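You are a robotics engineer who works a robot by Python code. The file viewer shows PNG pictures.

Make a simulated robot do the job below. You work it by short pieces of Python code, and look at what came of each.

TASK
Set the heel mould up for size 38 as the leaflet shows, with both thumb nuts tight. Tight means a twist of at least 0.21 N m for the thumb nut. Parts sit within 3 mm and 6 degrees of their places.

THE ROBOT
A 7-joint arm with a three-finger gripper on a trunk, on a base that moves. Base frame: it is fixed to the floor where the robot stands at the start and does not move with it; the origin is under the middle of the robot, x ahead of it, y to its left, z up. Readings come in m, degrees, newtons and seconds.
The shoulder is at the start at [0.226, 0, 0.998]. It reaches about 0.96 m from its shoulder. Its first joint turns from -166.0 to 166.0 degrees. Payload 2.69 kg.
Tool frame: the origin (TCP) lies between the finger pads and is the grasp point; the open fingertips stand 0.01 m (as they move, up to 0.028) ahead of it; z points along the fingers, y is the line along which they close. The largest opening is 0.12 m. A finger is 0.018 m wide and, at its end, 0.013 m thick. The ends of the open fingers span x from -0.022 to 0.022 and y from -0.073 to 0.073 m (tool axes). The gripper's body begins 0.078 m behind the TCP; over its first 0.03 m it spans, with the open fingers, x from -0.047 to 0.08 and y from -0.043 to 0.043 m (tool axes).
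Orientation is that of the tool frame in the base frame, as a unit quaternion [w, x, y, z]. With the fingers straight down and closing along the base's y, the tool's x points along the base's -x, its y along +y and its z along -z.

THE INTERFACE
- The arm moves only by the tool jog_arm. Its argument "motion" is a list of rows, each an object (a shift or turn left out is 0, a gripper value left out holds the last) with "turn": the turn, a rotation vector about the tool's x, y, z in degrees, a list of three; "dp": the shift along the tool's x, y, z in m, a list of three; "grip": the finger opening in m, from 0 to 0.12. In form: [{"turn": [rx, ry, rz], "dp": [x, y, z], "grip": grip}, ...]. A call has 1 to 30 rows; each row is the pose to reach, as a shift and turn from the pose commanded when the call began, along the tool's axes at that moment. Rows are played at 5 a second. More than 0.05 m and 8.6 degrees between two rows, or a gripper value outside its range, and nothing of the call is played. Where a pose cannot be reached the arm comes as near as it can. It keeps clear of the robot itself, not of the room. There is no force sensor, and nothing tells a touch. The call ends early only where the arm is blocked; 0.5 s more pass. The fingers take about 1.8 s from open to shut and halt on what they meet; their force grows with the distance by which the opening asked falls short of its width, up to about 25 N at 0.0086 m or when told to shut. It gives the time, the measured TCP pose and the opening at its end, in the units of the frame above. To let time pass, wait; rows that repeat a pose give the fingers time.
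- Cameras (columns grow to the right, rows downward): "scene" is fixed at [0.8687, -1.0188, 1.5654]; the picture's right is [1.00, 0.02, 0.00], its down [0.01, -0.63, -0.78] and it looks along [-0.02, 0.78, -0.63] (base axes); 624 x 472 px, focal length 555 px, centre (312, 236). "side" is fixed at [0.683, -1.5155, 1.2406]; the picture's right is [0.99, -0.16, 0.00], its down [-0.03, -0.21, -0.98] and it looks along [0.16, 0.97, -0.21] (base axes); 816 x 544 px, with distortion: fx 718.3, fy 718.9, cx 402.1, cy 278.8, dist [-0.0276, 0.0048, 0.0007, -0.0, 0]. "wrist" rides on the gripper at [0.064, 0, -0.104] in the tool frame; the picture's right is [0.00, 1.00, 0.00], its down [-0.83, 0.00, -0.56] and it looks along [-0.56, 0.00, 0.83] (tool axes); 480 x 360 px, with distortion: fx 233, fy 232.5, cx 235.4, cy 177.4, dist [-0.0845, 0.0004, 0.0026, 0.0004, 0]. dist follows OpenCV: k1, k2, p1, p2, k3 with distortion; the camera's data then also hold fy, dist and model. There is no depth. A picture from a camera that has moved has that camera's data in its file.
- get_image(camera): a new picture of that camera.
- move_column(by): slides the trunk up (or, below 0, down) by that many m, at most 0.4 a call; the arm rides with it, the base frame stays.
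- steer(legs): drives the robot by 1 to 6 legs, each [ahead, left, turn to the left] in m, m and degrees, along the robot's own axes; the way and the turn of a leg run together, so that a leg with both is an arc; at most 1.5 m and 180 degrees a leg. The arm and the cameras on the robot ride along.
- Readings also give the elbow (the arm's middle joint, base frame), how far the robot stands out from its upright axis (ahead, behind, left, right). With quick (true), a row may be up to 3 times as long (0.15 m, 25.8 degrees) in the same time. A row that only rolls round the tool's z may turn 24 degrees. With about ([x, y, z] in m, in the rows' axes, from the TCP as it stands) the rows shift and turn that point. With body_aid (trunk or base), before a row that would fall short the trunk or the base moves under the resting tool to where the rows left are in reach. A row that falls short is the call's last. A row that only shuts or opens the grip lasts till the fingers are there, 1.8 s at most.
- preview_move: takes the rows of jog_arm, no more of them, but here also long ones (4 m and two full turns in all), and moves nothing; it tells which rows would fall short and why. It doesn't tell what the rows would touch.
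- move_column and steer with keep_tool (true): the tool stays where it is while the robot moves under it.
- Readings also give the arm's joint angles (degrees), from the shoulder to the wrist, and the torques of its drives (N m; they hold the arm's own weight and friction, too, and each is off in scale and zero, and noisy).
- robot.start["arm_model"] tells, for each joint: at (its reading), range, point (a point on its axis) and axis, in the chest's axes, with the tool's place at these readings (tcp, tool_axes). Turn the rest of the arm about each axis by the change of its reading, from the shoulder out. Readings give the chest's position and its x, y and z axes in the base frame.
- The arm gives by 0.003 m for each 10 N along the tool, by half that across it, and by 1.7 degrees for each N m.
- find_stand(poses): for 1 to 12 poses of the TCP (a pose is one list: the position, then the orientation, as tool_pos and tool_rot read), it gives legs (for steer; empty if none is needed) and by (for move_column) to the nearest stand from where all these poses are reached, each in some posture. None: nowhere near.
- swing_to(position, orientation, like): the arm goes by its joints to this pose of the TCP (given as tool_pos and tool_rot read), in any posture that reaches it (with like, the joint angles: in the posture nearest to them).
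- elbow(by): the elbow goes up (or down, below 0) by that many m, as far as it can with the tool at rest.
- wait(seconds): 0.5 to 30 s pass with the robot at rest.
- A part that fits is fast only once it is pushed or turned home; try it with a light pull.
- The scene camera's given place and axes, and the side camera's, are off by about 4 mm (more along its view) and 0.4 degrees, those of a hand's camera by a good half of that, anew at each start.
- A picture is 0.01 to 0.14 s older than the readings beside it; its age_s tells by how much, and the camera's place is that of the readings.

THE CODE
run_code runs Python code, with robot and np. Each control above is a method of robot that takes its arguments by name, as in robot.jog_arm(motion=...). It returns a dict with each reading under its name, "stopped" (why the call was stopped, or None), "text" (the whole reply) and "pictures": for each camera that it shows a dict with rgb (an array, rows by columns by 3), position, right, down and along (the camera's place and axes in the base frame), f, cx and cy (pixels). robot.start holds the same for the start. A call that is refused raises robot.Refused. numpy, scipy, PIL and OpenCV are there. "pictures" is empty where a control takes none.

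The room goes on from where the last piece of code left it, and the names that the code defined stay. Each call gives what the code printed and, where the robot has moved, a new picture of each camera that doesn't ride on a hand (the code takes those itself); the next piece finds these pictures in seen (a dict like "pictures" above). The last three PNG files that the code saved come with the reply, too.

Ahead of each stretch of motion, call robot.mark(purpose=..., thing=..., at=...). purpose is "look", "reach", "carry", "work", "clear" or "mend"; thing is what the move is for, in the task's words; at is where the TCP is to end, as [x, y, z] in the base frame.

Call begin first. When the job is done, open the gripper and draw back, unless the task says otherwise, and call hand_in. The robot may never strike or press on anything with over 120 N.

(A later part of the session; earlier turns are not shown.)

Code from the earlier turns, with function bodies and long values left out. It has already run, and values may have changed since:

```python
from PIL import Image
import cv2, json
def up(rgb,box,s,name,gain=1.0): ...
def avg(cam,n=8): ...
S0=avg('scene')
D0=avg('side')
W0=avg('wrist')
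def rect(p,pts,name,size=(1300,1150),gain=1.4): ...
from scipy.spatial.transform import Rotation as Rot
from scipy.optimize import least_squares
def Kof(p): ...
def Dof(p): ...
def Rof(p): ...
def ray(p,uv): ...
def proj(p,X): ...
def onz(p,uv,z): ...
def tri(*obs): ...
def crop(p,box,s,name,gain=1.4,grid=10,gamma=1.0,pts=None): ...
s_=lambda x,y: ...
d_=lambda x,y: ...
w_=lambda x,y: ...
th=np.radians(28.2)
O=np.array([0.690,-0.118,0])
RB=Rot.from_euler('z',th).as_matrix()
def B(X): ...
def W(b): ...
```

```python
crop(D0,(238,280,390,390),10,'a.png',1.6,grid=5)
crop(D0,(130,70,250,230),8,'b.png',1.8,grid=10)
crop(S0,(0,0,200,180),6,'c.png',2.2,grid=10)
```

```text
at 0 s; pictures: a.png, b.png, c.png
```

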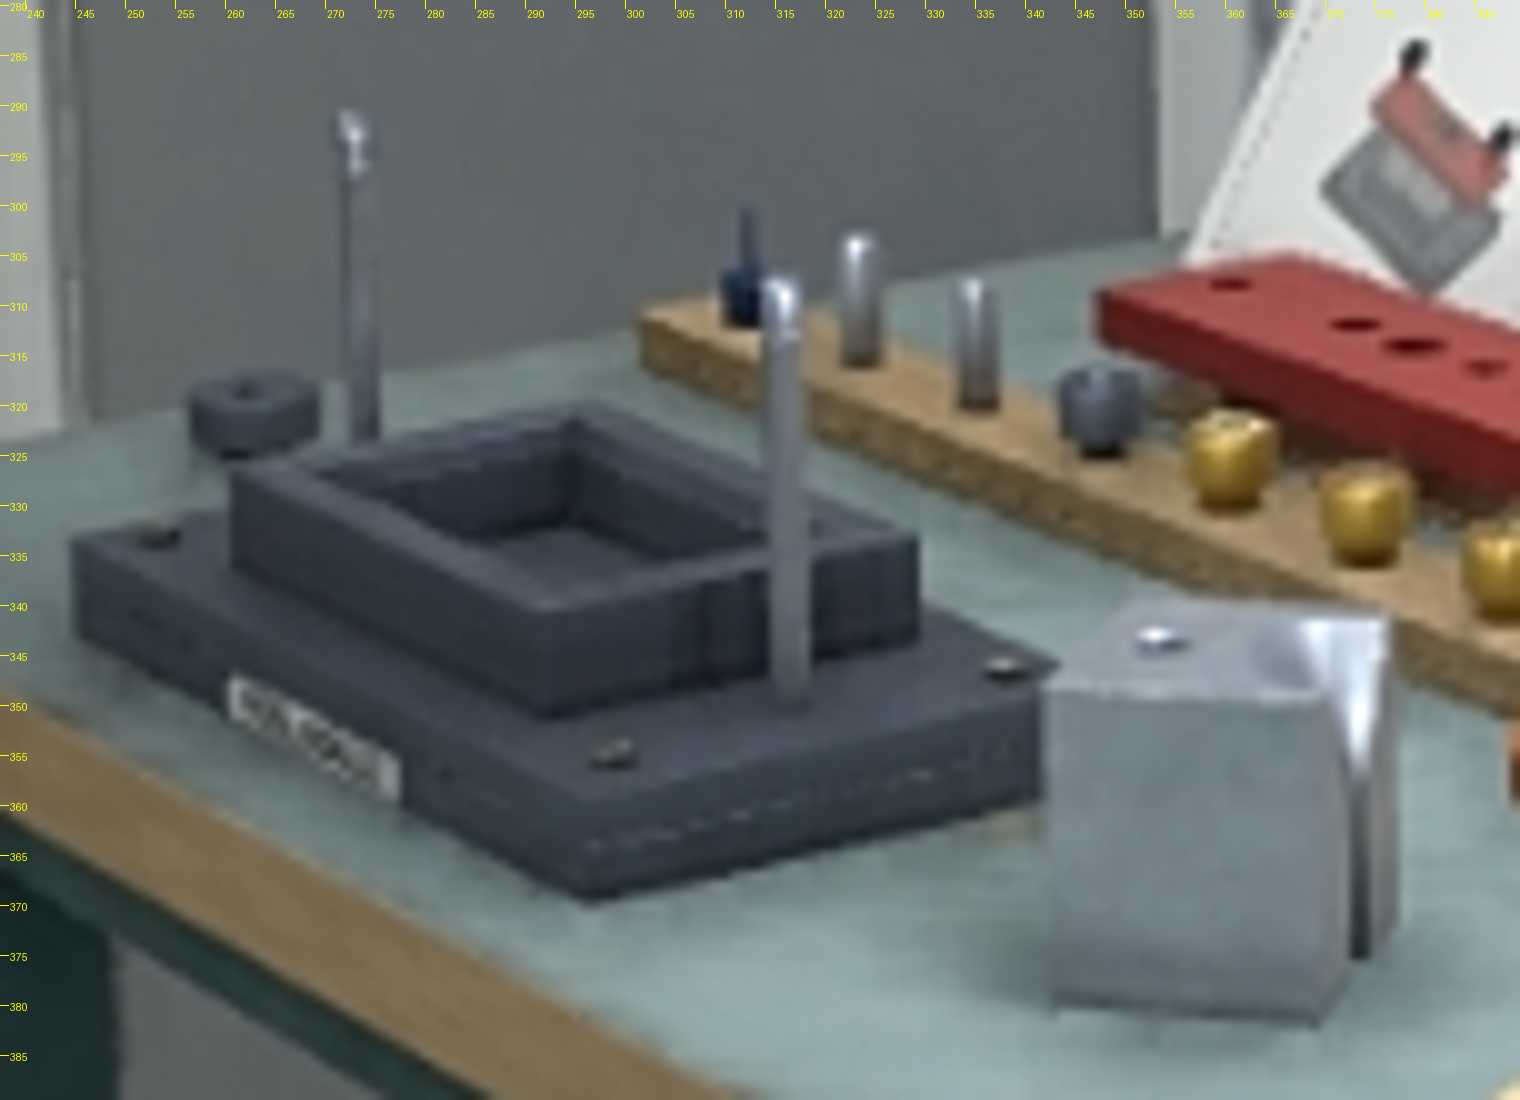

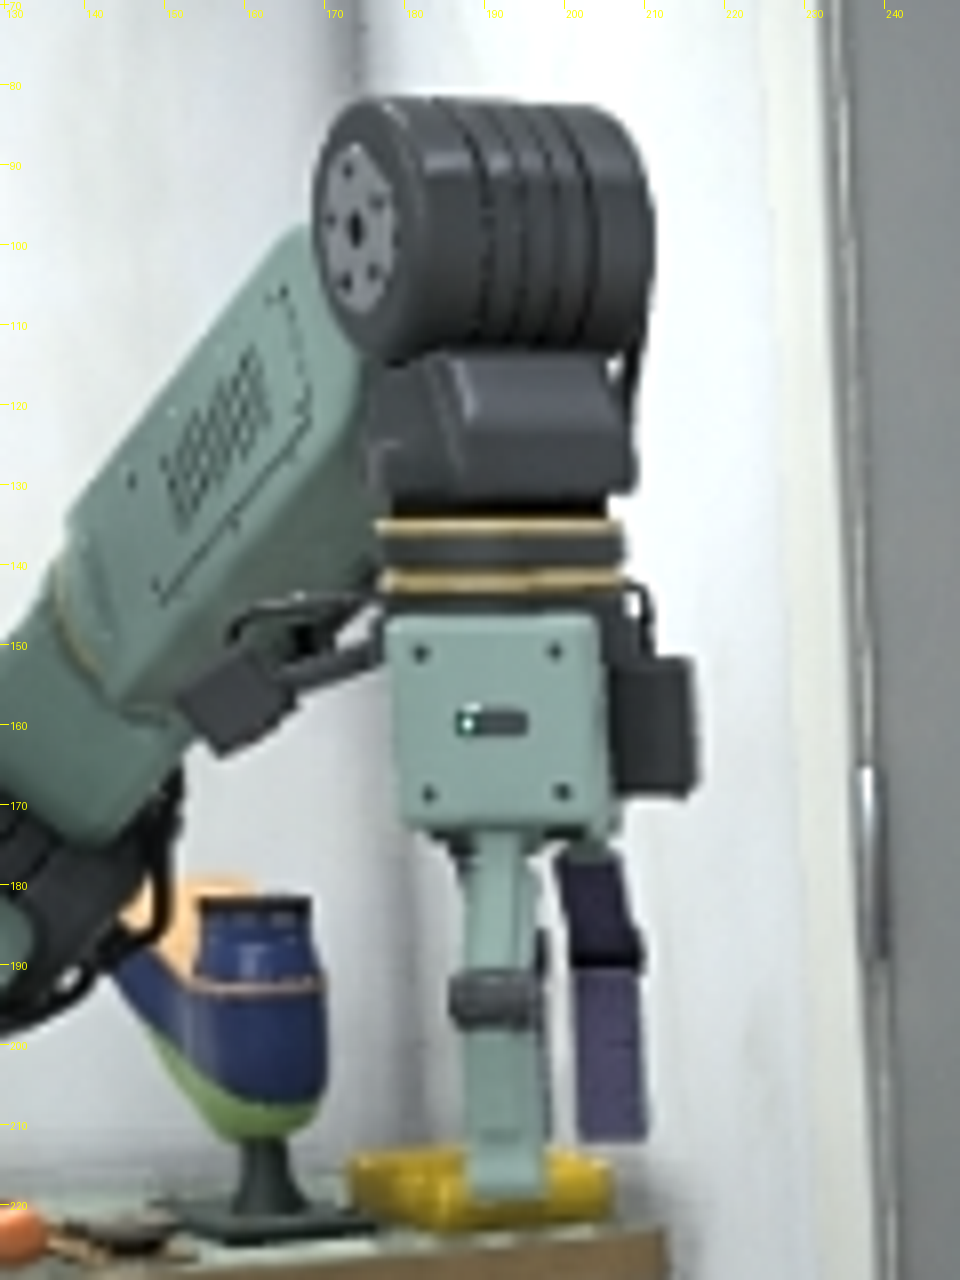

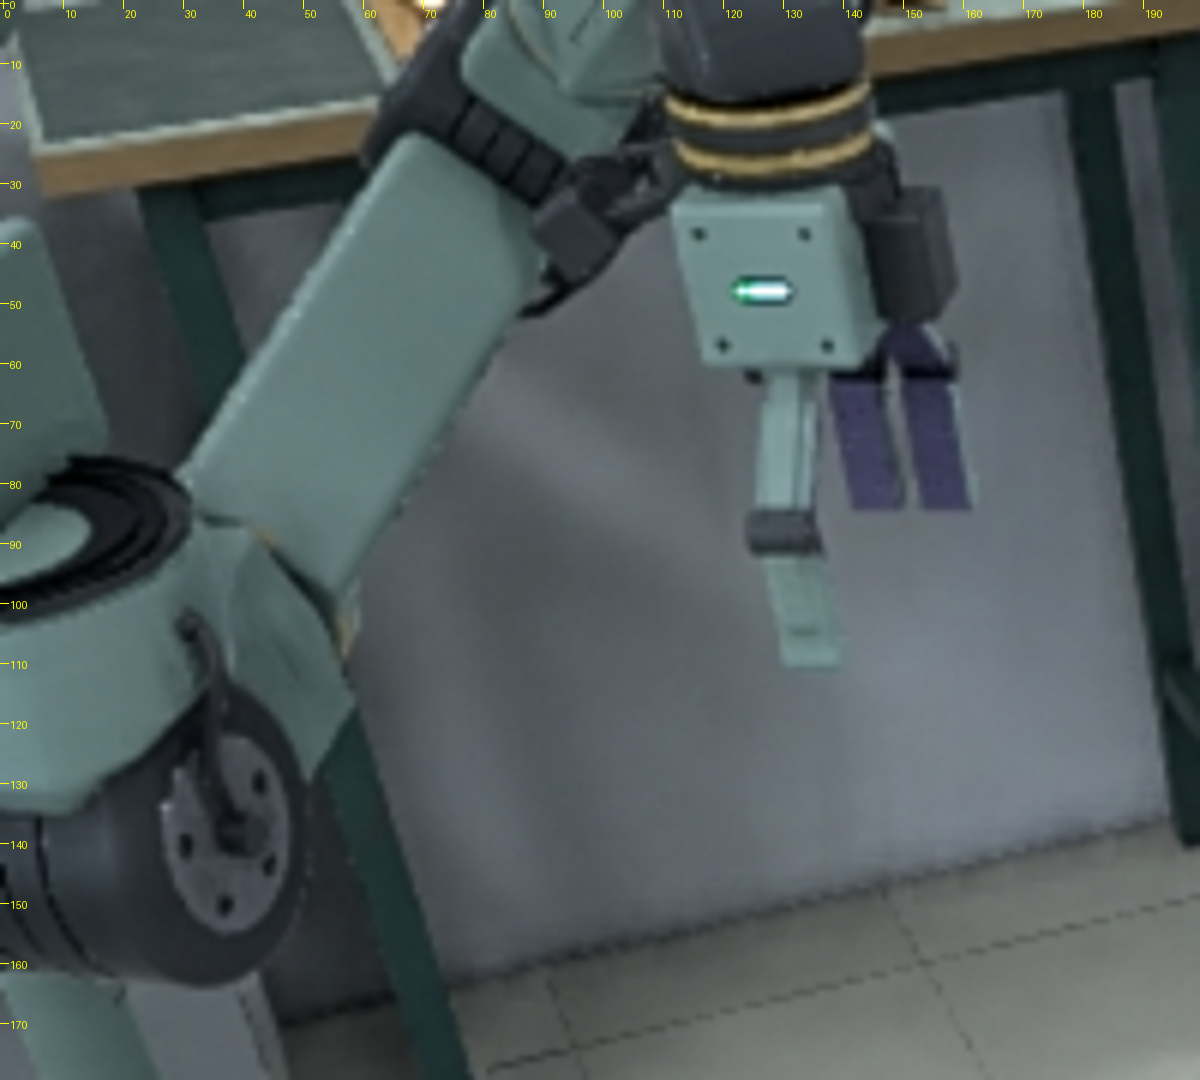

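```python
def cp(box,s): return lambda x,y:(box[0]+x/s-.5,box[1]+y/s-.5)
a=cp((435,220),16); b=cp((255,262),16); c=cp((188,178),11); d=cp((238,280),10)
print('half2')
for q in [(275,345),(305,320),(625,225),(510,577),(632,442),(775,343)]: print(q,B(onz(S0,a(*q),0.860)))
for q in [(200,692),(395,885)]: print(q,B(onz(S0,a(*q),0.80)))
print('lf1 foot',B(onz(S0,a(697,247),0.803)))
print('half1')
for q in [(385,138),(778,252),(575,582),(172,458),(395,322)]: print(q,B(onz(S0,b(*q),0.860)))
for q in [(205,812),(595,928),(782,625)]: print(q,B(onz(S0,b(*q),0.80)))
print('mould')
for n,q,r in [('rimFR',(440,858),(545,607)),('rimBR',(862,712),(920,535)),('rimFL',(205,478),(230,470)),('baseFRbot',(465,1198),(592,906)),('baseFL',(70,468),(72,540)),('baseFR',(450,1115),(590,795)),('inBLbot',(578,495),(580,517)),('studRbot',(700,945),(790,703)),('studRtop',(668,572),(781,279)),('studLtop',(332,92),(352,113))]:
    X,e=tri((S0,c(*q)),(D0,d(*r))); print(n,B(X),e)
print('leaflets')
for n,X in dict(lfTL=[0.9758,0.2702,1.0662],lfTR=[1.1746,-0.0958,1.0662],lfBR=[1.0448,-0.1701,0.811],lfBL=[0.8447,0.2064,0.807],lf2TL=[1.2438,-0.1928,1.0635],nut2=[1.2005,-0.5269,0.8182],nut1=[0.6224,0.0849,0.8141],pin=[0.7362,0.1361,0.8395],dow1=[0.76,0.0909,0.8435],dow2=[0.784,0.0471,0.8435],dark=[0.8067,0.0034,0.83],b1=[0.8306,-0.0405,0.8311],b3=[0.8781,-0.1284,0.8308],plL=[0.8463,0.0993,0.8274],plR=[0.9282,-0.0523,0.8277],tc=[0.493,0.0735,0.7942]).items(): print(n,B(X))
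print('lf2BL',B(onz(S0,s_(1148,1030),0.808)))
print('lf2BR',B(onz(D0,(731,433),0.803)),'lf2 foot',B(onz(D0,(791,403),0.803)))
print('table front',B(onz(S0,(300,440),0.8)),B(onz(S0,(200,262),0.8)),B(onz(D0,(590,540),0.8)))
print('wall',B(onz(S0,a(700,40),0.8)),B(onz(D0,(810,406),0.8)))
print('last pins',B(tri((S0,(392,402)),(D0,(499,323)))[0]),B(tri((S0,(403,417)),(D0,(511.5,328)))[0]))
print('sole',B(tri((S0,s_(969,967)),(D0,(474,348)))[0]), B(onz(S0,(490,345),0.86)))
print('robot',B([0,0,0]))
print(robot.start['text'])
```

```text
half2
(275, 345) [ 0.3667 -0.2465  0.86  ]
(305, 320) [ 0.3731 -0.2442  0.86  ]
(625, 225) [ 0.4211 -0.2475  0.86  ]
(510, 577) [ 0.3643 -0.2945  0.86  ]
(632, 442) [ 0.394  -0.2814  0.86  ]
(775, 343) [ 0.4223 -0.2744  0.86  ]
(200, 692) [ 0.368  -0.2445  0.8   ]
(395, 885) [ 0.3672 -0.2849  0.8   ]
lf1 foot [ 0.4824 -0.2048  0.803 ]
half1
(385, 138) [ 0.0245 -0.1675  0.86  ]
(778, 252) [ 0.0568 -0.2057  0.86  ]
(575, 582) [ 0.0133 -0.2431  0.86  ]
(172, 458) [-0.0187 -0.2049  0.86  ]
(395, 322) [ 0.0127 -0.1962  0.86  ]
(205, 812) [-0.0173 -0.2032  0.8   ]
(595, 928) [ 0.0155 -0.2403  0.8   ]
(782, 625) [ 0.0562 -0.2067  0.8   ]
mould
rimFR [-0.0417 -0.0684  0.8456] [0.0002 0.0002]
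rimBR [ 0.0431 -0.0639  0.8439] [0.0006 0.0006]
rimFL [-0.0426  0.0607  0.8434] [0.0004 0.0004]
baseFRbot [-0.0552 -0.1068  0.8   ] [0.0004 0.0004]
baseFL [-0.0584  0.1041  0.8215] [0.0001 0.0001]
baseFR [-0.0563 -0.1087  0.8223] [0.0007 0.0007]
inBLbot [0.0276 0.0448 0.8251] [0.0003 0.0003]
studRbot [-0.0011 -0.0885  0.8241] [0.0001 0.0001]
studRtop [ 0.0014 -0.0841  0.9062] [0.0006 0.0006]
studLtop [-0.0018  0.0815  0.9082] [0.0002 0.0002]
leaflets
lfTL [0.4353 0.2071 1.0662]
lfTR [ 0.4376 -0.2094  1.0662]
lfBR [ 0.2881 -0.2136  0.811 ]
lfBL [0.2896 0.2128 0.807 ]
lf2TL [ 0.4527 -0.3276  1.0635]
nut2 [ 0.2567 -0.6016  0.8182]
nut1 [0.0363 0.2108 0.8141]
pin [0.1608 0.2021 0.8395]
dow1 [0.1604 0.151  0.8435]
dow2 [0.1609 0.1011 0.8435]
dark [0.1602 0.0518 0.83  ]
b1 [0.1605 0.0019 0.8311]
b3 [ 0.1609 -0.0981  0.8308]
plL [0.2404 0.1176 0.8274]
plR [ 0.241  -0.0547  0.8277]
tc [-0.0831  0.2619  0.7942]
lf2BL [ 0.2997 -0.3293  0.808 ]
lf2BR [ 0.3078 -0.746   0.803 ] lf2 foot [ 0.4973 -0.7456  0.803 ]
table front [-0.0775 -0.4651  0.8   ] [-0.0849 -0.0107  0.8   ] [-0.0764 -0.7936  0.8   ]
wall [ 0.5163 -0.1659  0.8   ] [ 0.5166 -0.7675  0.8   ]
last pins [-0.0011 -0.57    0.9832] [ 0.0001 -0.5921  0.981 ]
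sole [ 0.2348 -0.2721  0.8286] [ 0.256  -0.4866  0.86  ]
robot [-0.5523  0.4301  0.    ]
time: 0.0
tool_pos: [0.4921, 0.0752, 1.0632]
tool_rot: [-0.001, 0.0, 1.0, -0.001]
width: 0.1198
joint angles: [-81.5, 107.1, 44.7, 122.4, 47.7, 114.5, 122.3]
joint torques: [0.37, 11.93, -5.72, -4.61, 0.13, 0.08, 0.11]
elbow: [0.2979, 0.3277, 1.1306]
trunk travel left (down, up): [-0.575, 0.038]
robot x, y, heading: [0.0007, 0.0007, 0.3]
stands out: [0.542, 0.306, 0.4, 0.306]
chest position: [0.1259, 0.0001, 0.9979]
chest axes: [[1.0, 0.0, 0.0], [0.0, 1.0, 0.0], [0.0, 0.0, 1.0]]
at 0 s; pictures: none, as the robot has not moved
```

```python
AM=robot.start['arm_model']
q0=np.array(AM['at']);LIM=np.array(AM['range']);PT=np.array(AM['point']);AX=np.array(AM['axis']);AX/=np.linalg.norm(AX,axis=1)[:,None]
T0=np.array(AM['tcp']);R0=Rot.from_matrix(np.array(AM['tool_axes']).T).as_matrix()
def fk(q,full=False):
    R=np.eye(3);t=np.zeros(3);pts=[];axs=[]
    for i in range(7):
        pts.append(R@PT[i]+t);axs.append(R@AX[i])
        Ri=Rot.from_rotvec(AX[i]*np.radians(q[i]-q0[i])).as_matrix()
        t=t+R@(PT[i]-Ri@PT[i]);R=R@Ri
    return (R@T0+t,R@R0,np.array(pts),np.array(axs)) if full else (R@T0+t,R@R0)
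RD=np.diag([-1.,1,-1])
def Rb(psi=0,tilt=0,roll=0):
    # tool orientation in bench axes; tilt>0: fingers lean ahead (toward tool -x)
    return Rot.from_euler('z',psi,degrees=True).as_matrix()@Rot.from_euler('y',-tilt,degrees=True).as_matrix()@Rot.from_euler('x',roll,degrees=True).as_matrix()@RD
def quat(R): 
    q=Rot.from_matrix(R).as_quat(); return [float(q[3]),float(q[0]),float(q[1]),float(q[2])]
def ik(p,R,qi):
    def f(q):
        a,b=fk(q); m=np.minimum(q-LIM[:,0],LIM[:,1]-q)
        return np.r_[(a-p)*1000,Rot.from_matrix(b@R.T).as_rotvec()*300,0.003*(q-qi),0.05*np.maximum(0,20-m)]
    s=least_squares(f,np.clip(qi,LIM[:,0]+.1,LIM[:,1]-.1),bounds=(LIM[:,0],LIM[:,1])); return s.x,np.linalg.norm(s.fun[:6])
TG=dict(pin=([.16,.202,.83],0,0),mould=([0,0,.84],0,0),h2up=([.33,-.27,1.0],0,10),h2=([.394,-.271,.85],0,0),h2pl=([0,-.025,.87],0,0),h1=([.019,-.205,.85],130,0),h1pl=([0,.025,.87],90,0),plate=([.24,.03,.83],90,0),platepl=([0,0,.93],90,0),nut1=([.036,.211,.82],0,0),sL=([0,.085,.92],0,0),nut2=([.257,-.602,.82],0,0),sR=([0,-.085,.92],0,0))
for st in [(-0.49,-0.2),(-0.47,-0.15)]:
    ch=np.array([st[0]+0.126,st[1],0.998]);q=q0.copy();print(st)
    for n,(p,ps,t) in TG.items():
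        q,e=ik(np.array(p)-ch,Rb(ps,t),q); print(n,np.round(q),round(e,1),'elbow',fk(q,1)[2][3]+ch)
print(robot.find_stand(poses=[list(map(float,W(p)))+quat(RB@Rb(ps,t)) for n,(p,ps,t) in list(TG.items())[:2]+list(TG.items())[3:]]))
```

```text
(-0.49, -0.2)
pin [-86.  93.  83.  89.  90.  96. 172.] 36.3 elbow [-0.2048  0.1562  1.0195]
mould [-105.   95.   78.  135.   78.   95.  149.] 0.0 elbow [-0.3247  0.1545  1.0365]
h2up [-34. 109.  77.  78.  81. 100. 134.] 0.0 elbow [ 0.0349 -0.0378  1.1211]
h2 [-22.  98.  89.  57.  84.  95. 146.] 0.0 elbow [ 0.0789 -0.0971  1.0498]
h2pl [-103.   99.   73.  136.   72.   95.  145.] 0.0 elbow [-0.3122  0.1526  1.0626]
h1 [-74. 104.  76. 143.  71.  87. -20.] 0.0 elbow [-0.133   0.1231  1.0943]
h1pl [-107.   99.   75.  131.   73.   95.   65.] 0.0 elbow [-0.3375  0.148   1.0636]
plate [-70.  97.  87.  90.  83.  93.  69.] 0.0 elbow [-0.1086  0.1236  1.042 ]
platepl [-106.  106.   67.  129.   63.   97.   62.] 0.0 elbow [-0.3291  0.1384  1.1078]
nut1 [-104.   91.   82.  107.   90.   98.  172.] 40.7 elbow [-0.3168  0.1577  1.0069]
sL [-110.  102.   71.  120.   70.  100.  165.] 0.0 elbow [-0.3495  0.1414  1.0814]
nut2 [  8.  95.  89.  59.  86.  93. 113.] 0.0 elbow [ 0.0861 -0.2841  1.0321]
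sR [-97. 104.  64. 137.  61.  96. 135.] 0.0 elbow [-0.2732  0.1461  1.1027]
(-0.47, -0.15)
pin [-88.  89.  80.  95.  90. 100. 172.] 4.7 elbow [-0.1963  0.2085  1.0006]
mould [-104.   95.   76.  143.   76.   95.  140.] 0.0 elbow [-0.2944  0.2062  1.0352]
h2up [-30. 109.  76.  81.  81. 100. 127.] 0.0 elbow [ 0.0642 -0.0083  1.1236]
h2 [-20.  98.  89.  61.  83.  95. 139.] 0.0 elbow [ 0.1024 -0.0599  1.0498]
h2pl [-100.   98.   70.  143.   69.   95.  135.] 0.0 elbow [-0.2758  0.2047  1.0609]
h1 [-64. 104.  75. 145.  70.  87. -32.] 0.0 elbow [-0.0623  0.1473  1.0951]
h1pl [-107.   98.   72.  139.   71.   95.   56.] 0.0 elbow [-0.314   0.199   1.0619]
plate [-70.  97.  86.  99.  83.  93.  61.] 0.0 elbow [-0.0907  0.1746  1.0424]
platepl [-105.  105.   63.  137.   60.   96.   53.] 0.0 elbow [-0.3027  0.1895  1.1081]
nut1 [-107.   86.   78.  114.   90.  103.  172.] 12.9 elbow [-0.3148  0.2042  0.9791]
sL [-112.  103.   68.  129.   66.   98.  158.] 0.0 elbow [-0.3415  0.1855  1.0915]
nut2 [ 16.  96.  90.  52.  85.  93. 112.] 0.0 elbow [ 0.0912 -0.2814  1.0329]
sR [-91. 104.  61. 143.  58.  95. 124.] 0.0 elbow [-0.2222  0.1955  1.1028]
{'stopped': None, 'text': 'legs: [[0.45, -0.45, 0.0]]\nby: -0.1', 'legs': [[0.45, -0.45, 0.0]], 'by': -0.1, 'pictures': {}}
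at 0 s; pictures: scene, side
```

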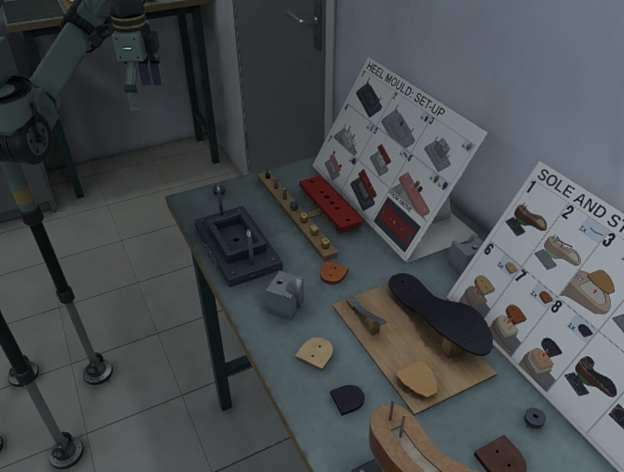

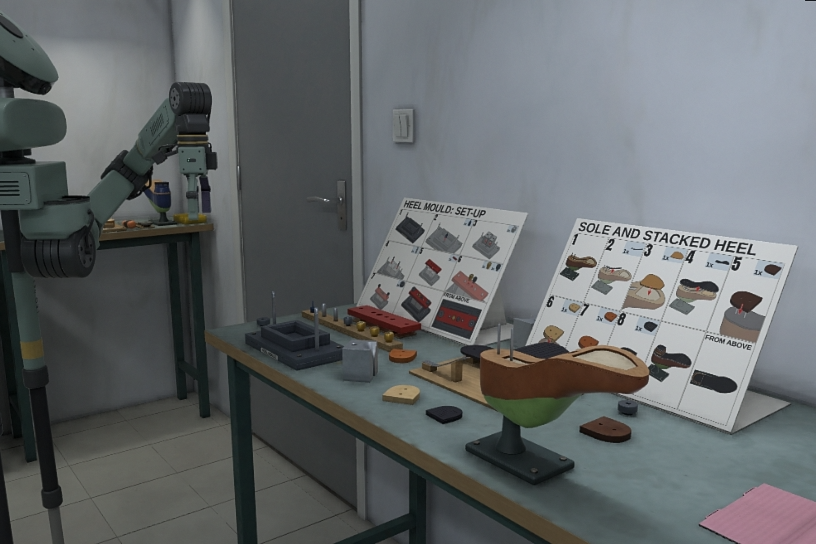

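```python
tgt=W([-0.49,-0.18,0])[:2]; h=th/2
v=Rot.from_euler('z',-h).as_matrix()[:2,:2]@tgt/(np.sin(h)/h); print(tgt,v)
robot.mark(purpose='reach',thing='heel mould parts on the bench',at=[float(x) for x in W([0.002,-0.105,1.063])])
r=robot.steer(legs=[[float(v[0]),float(v[1]),28.2]])
print(r['text']); print(B(r['tool_pos']))
def Rq(q): return Rot.from_quat([q[1],q[2],q[3],q[0]]).as_matrix()
VIEWS={}
def snap(name,n=6):
    ims=[]
    for i in range(n):
        r=robot.get_image(camera='wrist'); p=r['pictures']['wrist']; ims.append(p['rgb'].astype(float))
    p=dict(p); p['rgb']=np.mean(ims,0); p['read']={k:v for k,v in LAST.items() if k not in('pictures','text')}; VIEWS[name]=p; return p
LAST=r
W1=snap('w1'); print(r.keys())
crop(W1,(0,0,480,360),3,'a.png',1.3,grid=20)
```

```text
[ 0.3432 -0.5082] [ 0.2112 -0.5823]
time: 4.9
tool_pos: [0.7394, -0.1821, 1.0644]
tool_rot: [0.0, -0.252, 0.968, -0.001]
width: 0.1198
joint angles: [-81.5, 107.1, 44.7, 122.4, 47.7, 114.5, 122.3]
joint torques: [0.26, 11.54, -5.78, -4.66, 0.09, 0.07, 0.13]
elbow: [0.4469, -0.0517, 1.1286]
trunk travel left (down, up): [-0.575, 0.038]
robot x, y, heading: [0.3458, -0.4863, 29.0]
stands out: [0.542, 0.306, 0.4, 0.306]
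chest position: [0.457, -0.4245, 0.9978]
chest axes: [[0.8732, 0.4874, 0.0], [-0.4874, 0.8732, -0.0002], [-0.0001, 0.0002, 1.0]]
[ 0.0132 -0.0798  1.0644]
dict_keys(['stopped', 'text', 'time', 'tool_pos', 'tool_rot', 'width', 'joint angles', 'joint torques', 'elbow', 'trunk travel left (down, up)', 'robot x, y, heading', 'stands out', 'chest position', 'chest axes', 'pictures'])
at 5 s; pictures: scene, side, a.png
```

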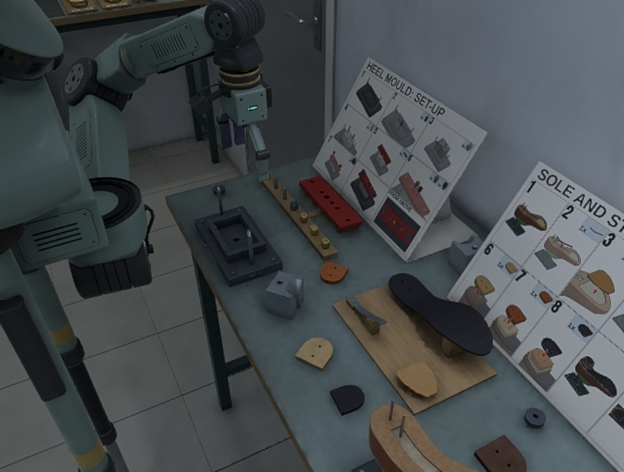

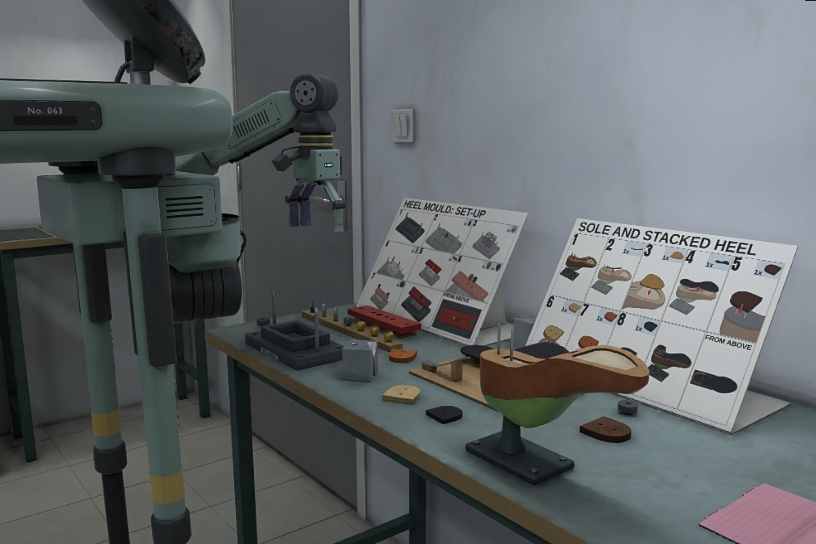

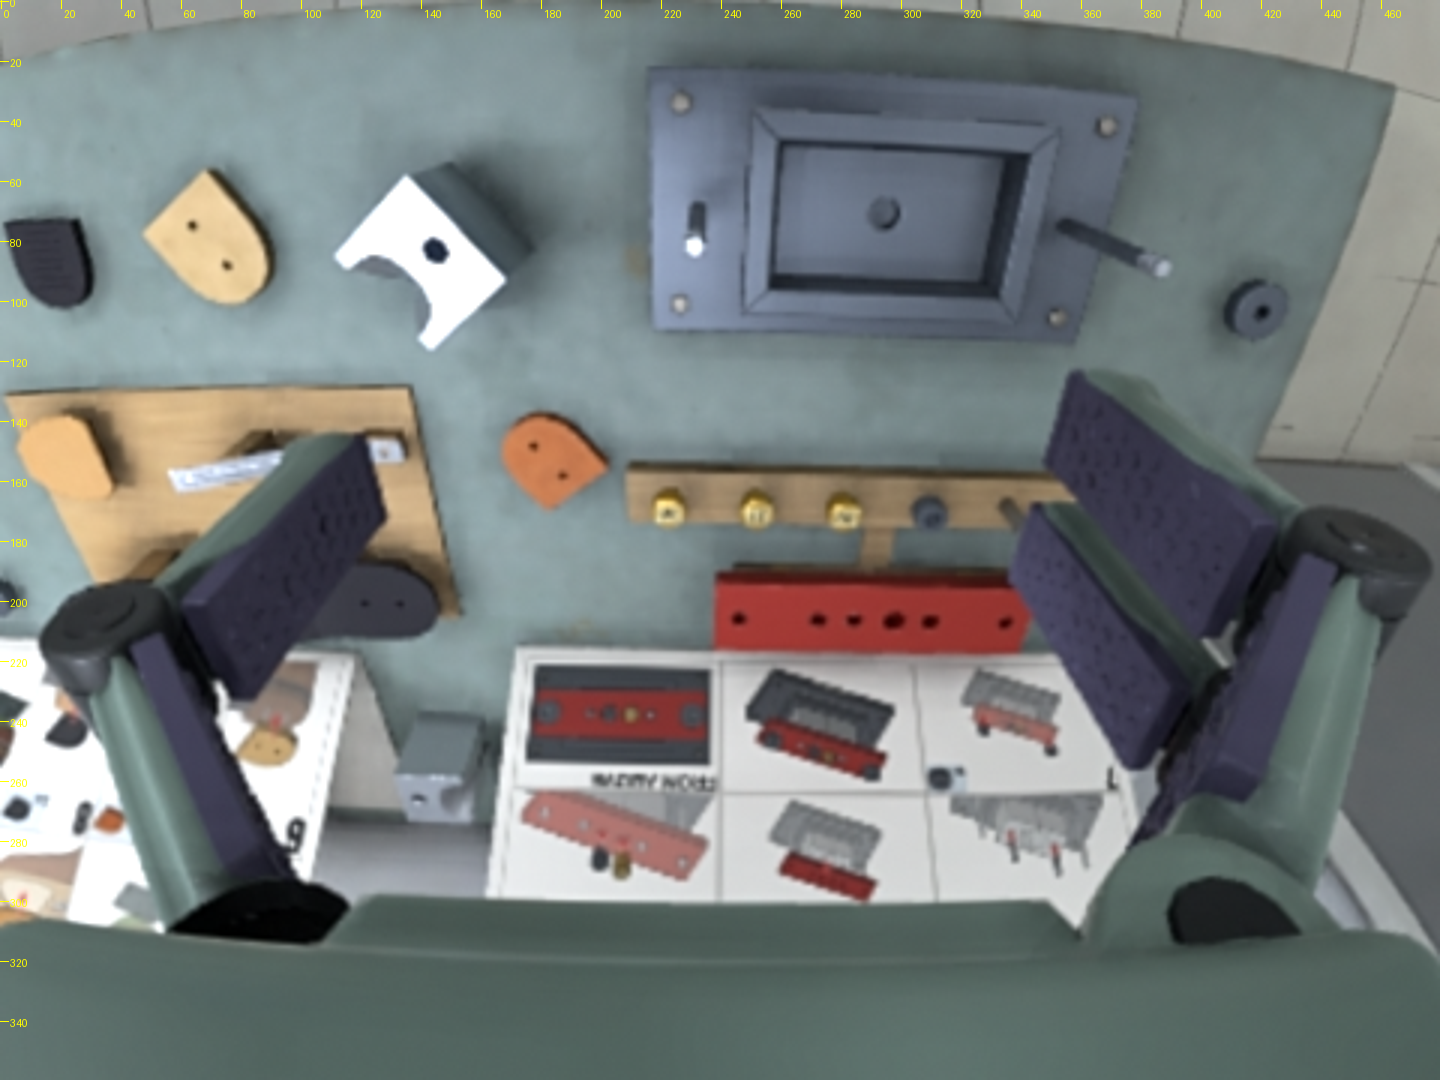

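```python
from scipy.spatial.transform import Slerp
CMD=dict(p=B(LAST['tool_pos']),R=RB.T@Rq(LAST['tool_rot']),g=0.12)
LOG=[]
def meas(r=None):
    r=r or LAST; return B(r['tool_pos']),RB.T@Rq(r['tool_rot'])
def ang(Ra,Rb_): return np.degrees(np.linalg.norm(Rot.from_matrix(Ra.T@Rb_).as_rotvec()))
def plan(wps,v=0.04,w=7.5,blend=0.03,ramp=2.0):
    # wps: (p,R,grip[,v]) in bench axes; returns a list of (p,R,g)
    Pp=[CMD['p']]+[np.array(x[0],float) for x in wps]; Rr=[CMD['R']]; G=[CMD['g']]
    for x in wps:
        Rr.append(Rr[-1] if x[1] is None else x[1]); G.append(G[-1] if x[2] is None else x[2])
    V=[x[3] if len(x)>3 else v for x in wps]; n=len(wps)
    sl=Slerp(np.arange(n+1),Rot.from_matrix(Rr)); L=[np.linalg.norm(Pp[i+1]-Pp[i]) for i in range(n)]
    U=np.linspace(0,n,n*400+1); X=np.array([np.interp(U,np.arange(n+1),[p[k] for p in Pp]) for k in range(3)]).T
    for i in range(1,n):
        if min(L[i-1],L[i])<1e-4: continue
        bl=min(blend,0.45*L[i-1],0.45*L[i]); a=bl/L[i-1]; b_=bl/L[i]
        m=(U>i-a)&(U<i+b_); t=np.where(U[m]<i,(U[m]-i+a)/a/2,.5+(U[m]-i)/b_/2)[:,None]
        A=Pp[i]+(Pp[i-1]-Pp[i])*a; C=Pp[i]+(Pp[i+1]-Pp[i])*b_
        X[m]=(1-t)**2*A+2*t*(1-t)*Pp[i]+t*t*C
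    RS=sl(U); dA=np.degrees((RS[:-1].inv()*RS[1:]).magnitude()); dX=np.linalg.norm(np.diff(X,axis=0),axis=1)
    vv=np.array(V)[np.minimum(U[:-1].astype(int),n-1)]
    s=np.r_[0,np.cumsum(np.maximum(np.maximum(dX/vv,dA/w),1e-9))]; S=s[-1]
    rp=min(ramp,S); N=max(1,int(np.ceil(S+rp))); t=np.arange(1,N+1)*(S+rp)/N
    if rp>1e-6: ss=np.where(t<rp,t*t/2/rp,np.where(t>S,S-(S+rp-t)**2/2/rp,t-rp/2))
    else: ss=t
    u=np.interp(ss,s,U); u[-1]=n
    return [(np.array([np.interp(x,U,X[:,k]) for k in range(3)]),sl(x).as_matrix(),float(np.interp(x,np.arange(n+1),G))) for x in u]
def torows(ps):
    return [dict(dp=[float(x) for x in CMD['R'].T@(p-CMD['p'])],turn=[float(x) for x in np.degrees(Rot.from_matrix(CMD['R'].T@R).as_rotvec())],grip=float(np.clip(g,0,0.12))) for p,R,g in ps]
def report(r):
    p,R=meas(r); e=np.degrees(Rot.from_matrix(R@CMD['R'].T).as_rotvec())
    print('t',r['time'],'stop',r['stopped'],'pos',p,'err mm',np.round((p-CMD['p'])*1000,1),'rot err',np.round(e,2),'w',r['width'],'\n  q',r['joint angles'],'tau',r['joint torques'],'chest z',r['chest position'][2])
def play(ps,quiet=False):
    global LAST
    assert len(ps)<=30,len(ps)
    r=robot.jog_arm(motion=torows(ps)); LAST=r
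    CMD.update(p=ps[-1][0].copy(),R=ps[-1][1].copy(),g=ps[-1][2]); LOG.append((dict(CMD),{k:v for k,v in r.items() if k!='pictures'}))
    if not quiet or r['stopped']: report(r)
    if r['stopped']: print(r['text'])
    return r
def prev(ps): 
    print(len(ps),'rows:',robot.preview_move(motion=torows(ps[:30]))['text'])
def mark(purpose,thing,p): robot.mark(purpose=purpose,thing=thing,at=[round(float(x),4) for x in W(p)])
def grip(g): return play([(CMD['p'],CMD['R'],g)])
ps=plan([([0.161,0.202,0.885],Rb(30),0.034)]); prev(ps)
```

```text
12 rows: every row is in reach
at 5 s; pictures: scene, side
```

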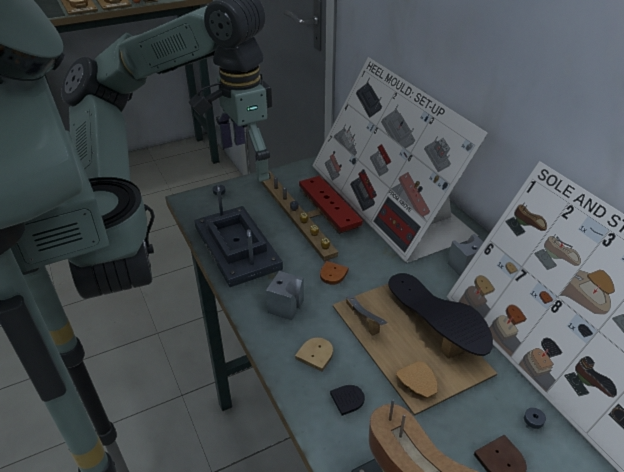

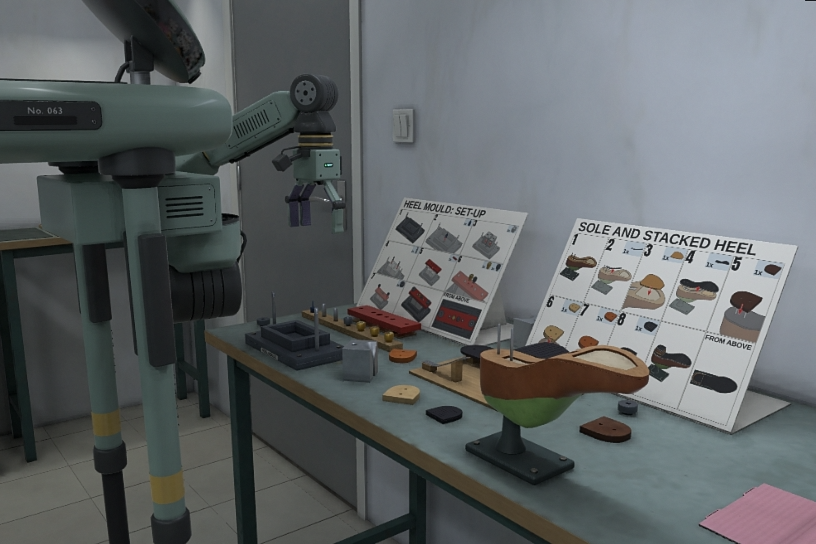

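```python
mark('reach','core pin',[0.161,0.202,0.89])
play(plan([([0.161,0.202,0.89],Rb(30),0.034)]))
W2=snap('w2'); crop(W2,(0,0,480,360),3,'a.png',1.3,grid=20)
S1=avg('scene',4);D1=avg('side',4)
i1=crop(S1,(220,100,320,200),8,None,1.8); i2=crop(D1,(265,230,365,330),8,None,1.6)
def hcat(ims,name):
    o=Image.new('RGB',(sum(i.width for i in ims),max(i.height for i in ims)));x=0
    for i in ims: o.paste(i,(x,0));x+=i.width
    o.save(name)
hcat([i1,i2],'b.png')
```

```text
t 7.7 stop None pos [0.1606 0.2034 0.8909] err mm [-0.4  1.4  0.9] rot err [ 0.12 -0.11 -0.2 ] w 0.034 
  q [-85.7, 99.6, 81.2, 89.2, 80.5, 98.7, 146.2] tau [0.01, 19.28, -9.39, -0.64, 0.18, -0.04, 0.06] chest z 1.0001
at 8 s; pictures: scene, side, a.png, b.png
```

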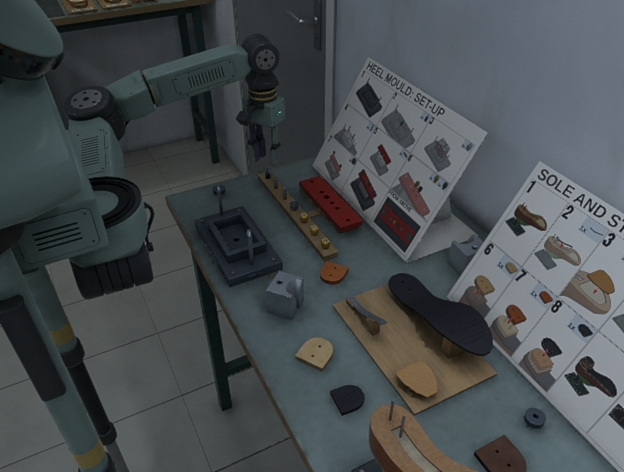

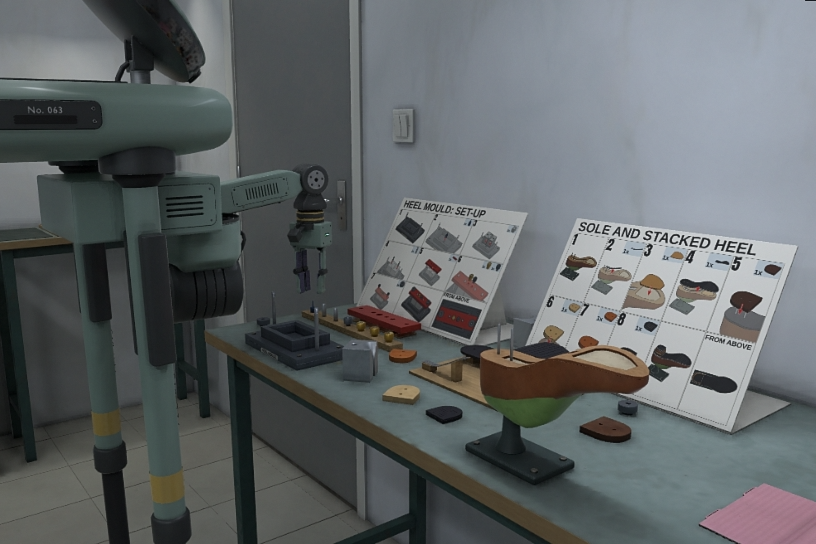

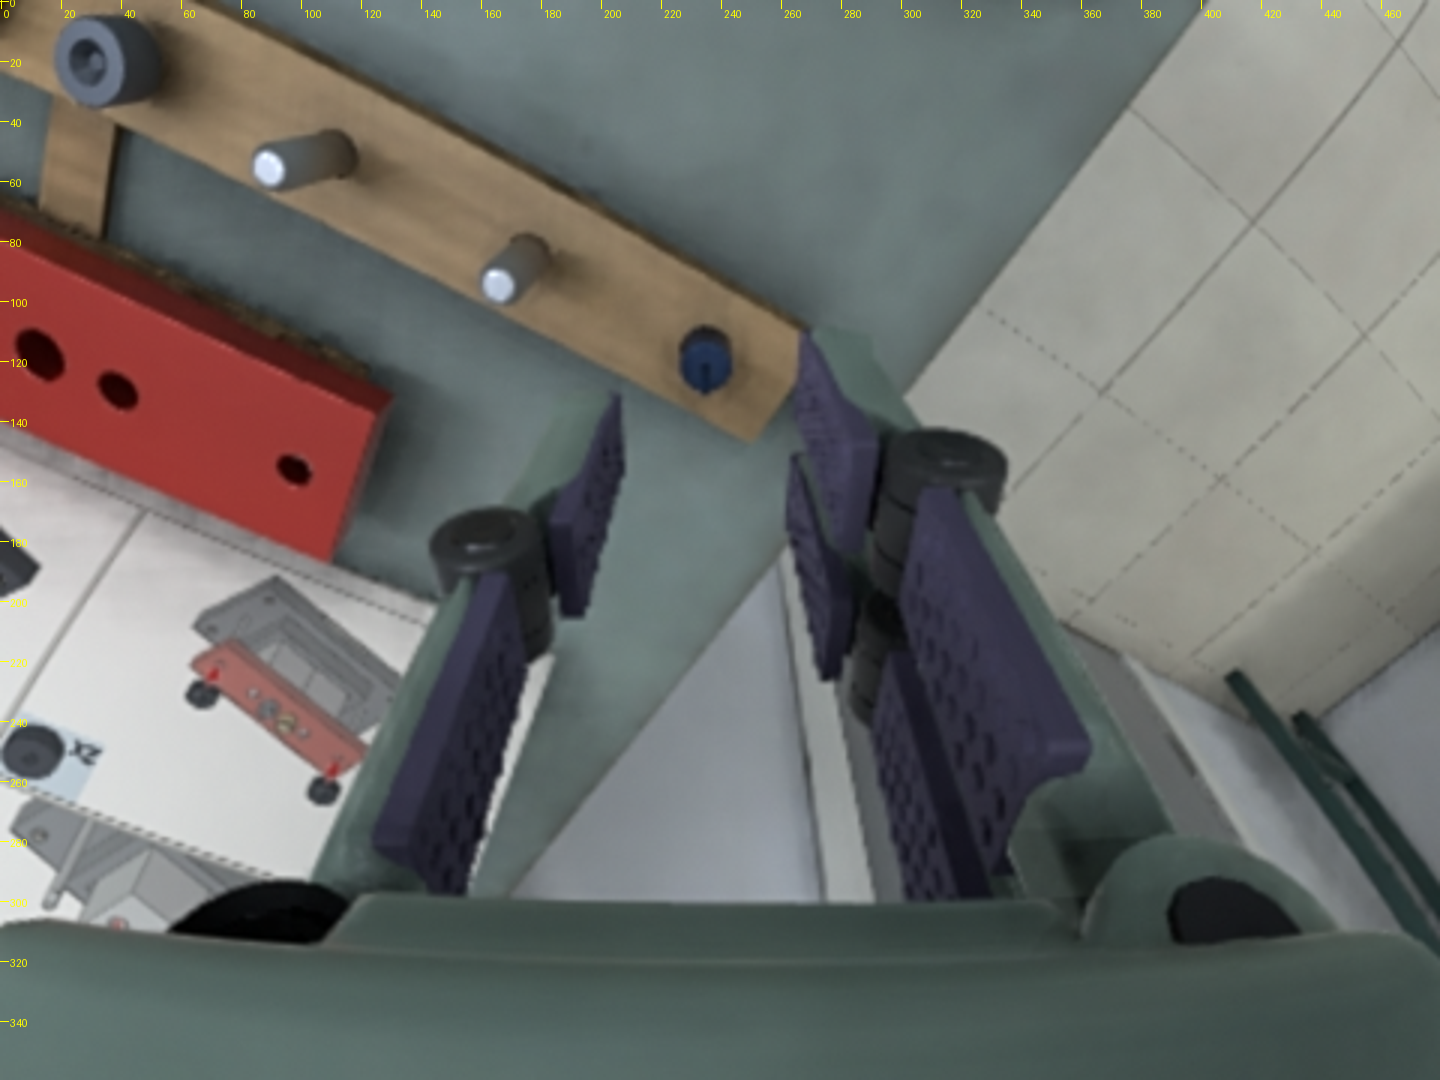

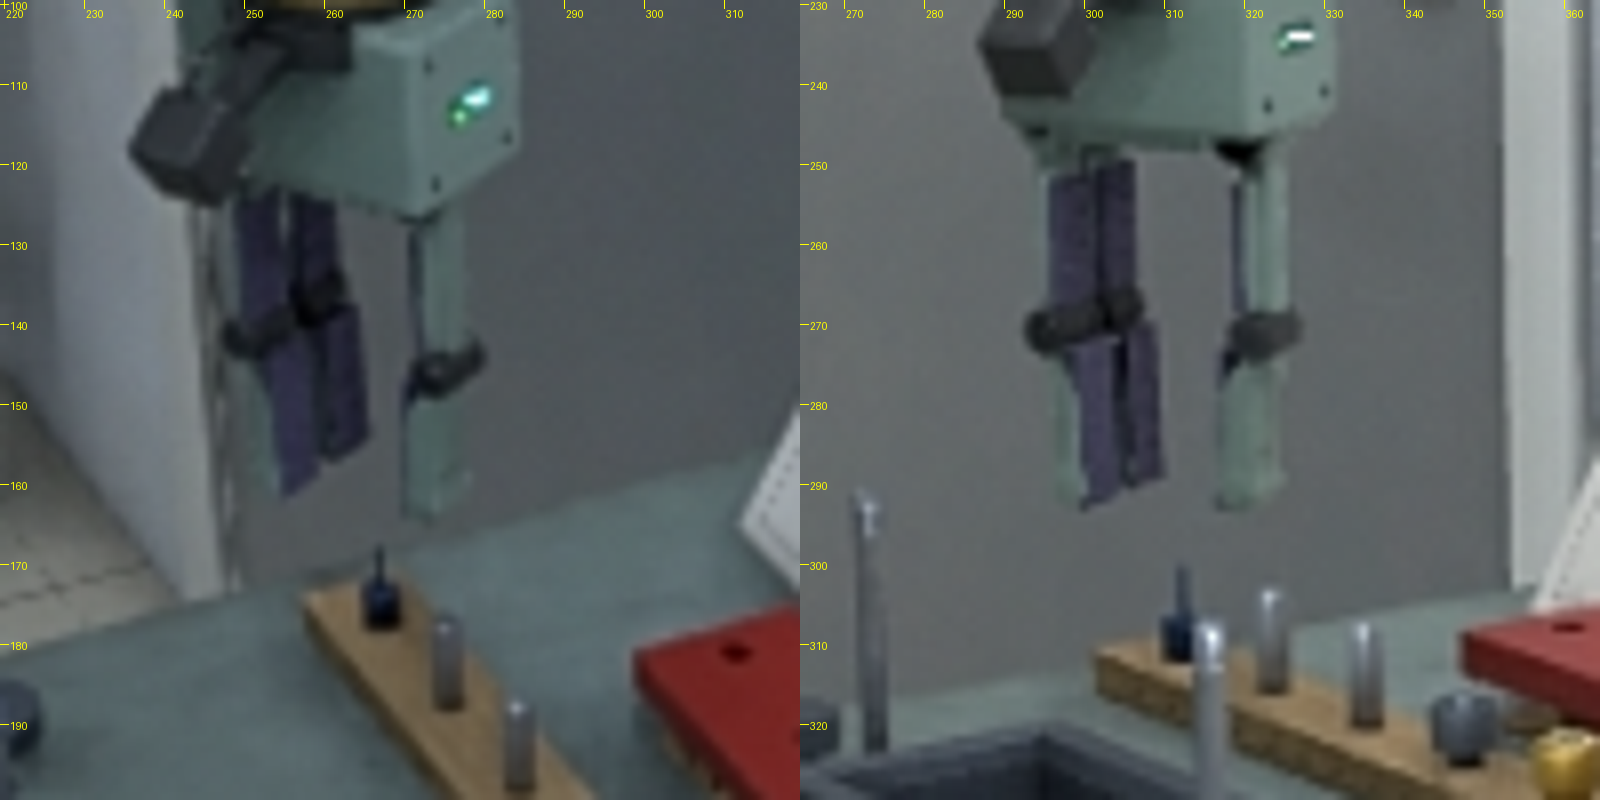

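```python
for n,p in VIEWS.items():
    Rt=Rq(p['read']['tool_rot']); print(n,Rt.T@(p['position']-np.array(p['read']['tool_pos'])),(Rof(p)@Rt))
crop(W2,(150,70,300,190),10,'a.png',1.5,grid=5)
hcat([crop(W1,(105,135,145,185),12,None,2,grid=5),crop(W1,(328,115,378,205),12,None,2,grid=5)],'b.png')
crop(W1,(205,10,400,125),8,'c.png',1.3,grid=5)
```

```text
w1 [ 0.0633  0.0002 -0.1022] [[ 0.0029  1.     -0.0009]
 [-0.8314  0.0019 -0.5557]
 [-0.5557  0.0024  0.8314]]
w2 [ 0.0633  0.0002 -0.1027] [[ 0.0053  1.      0.0005]
 [-0.8305  0.0046 -0.557 ]
 [-0.557   0.0025  0.8305]]
at 8 s; pictures: a.png, b.png, c.png
```

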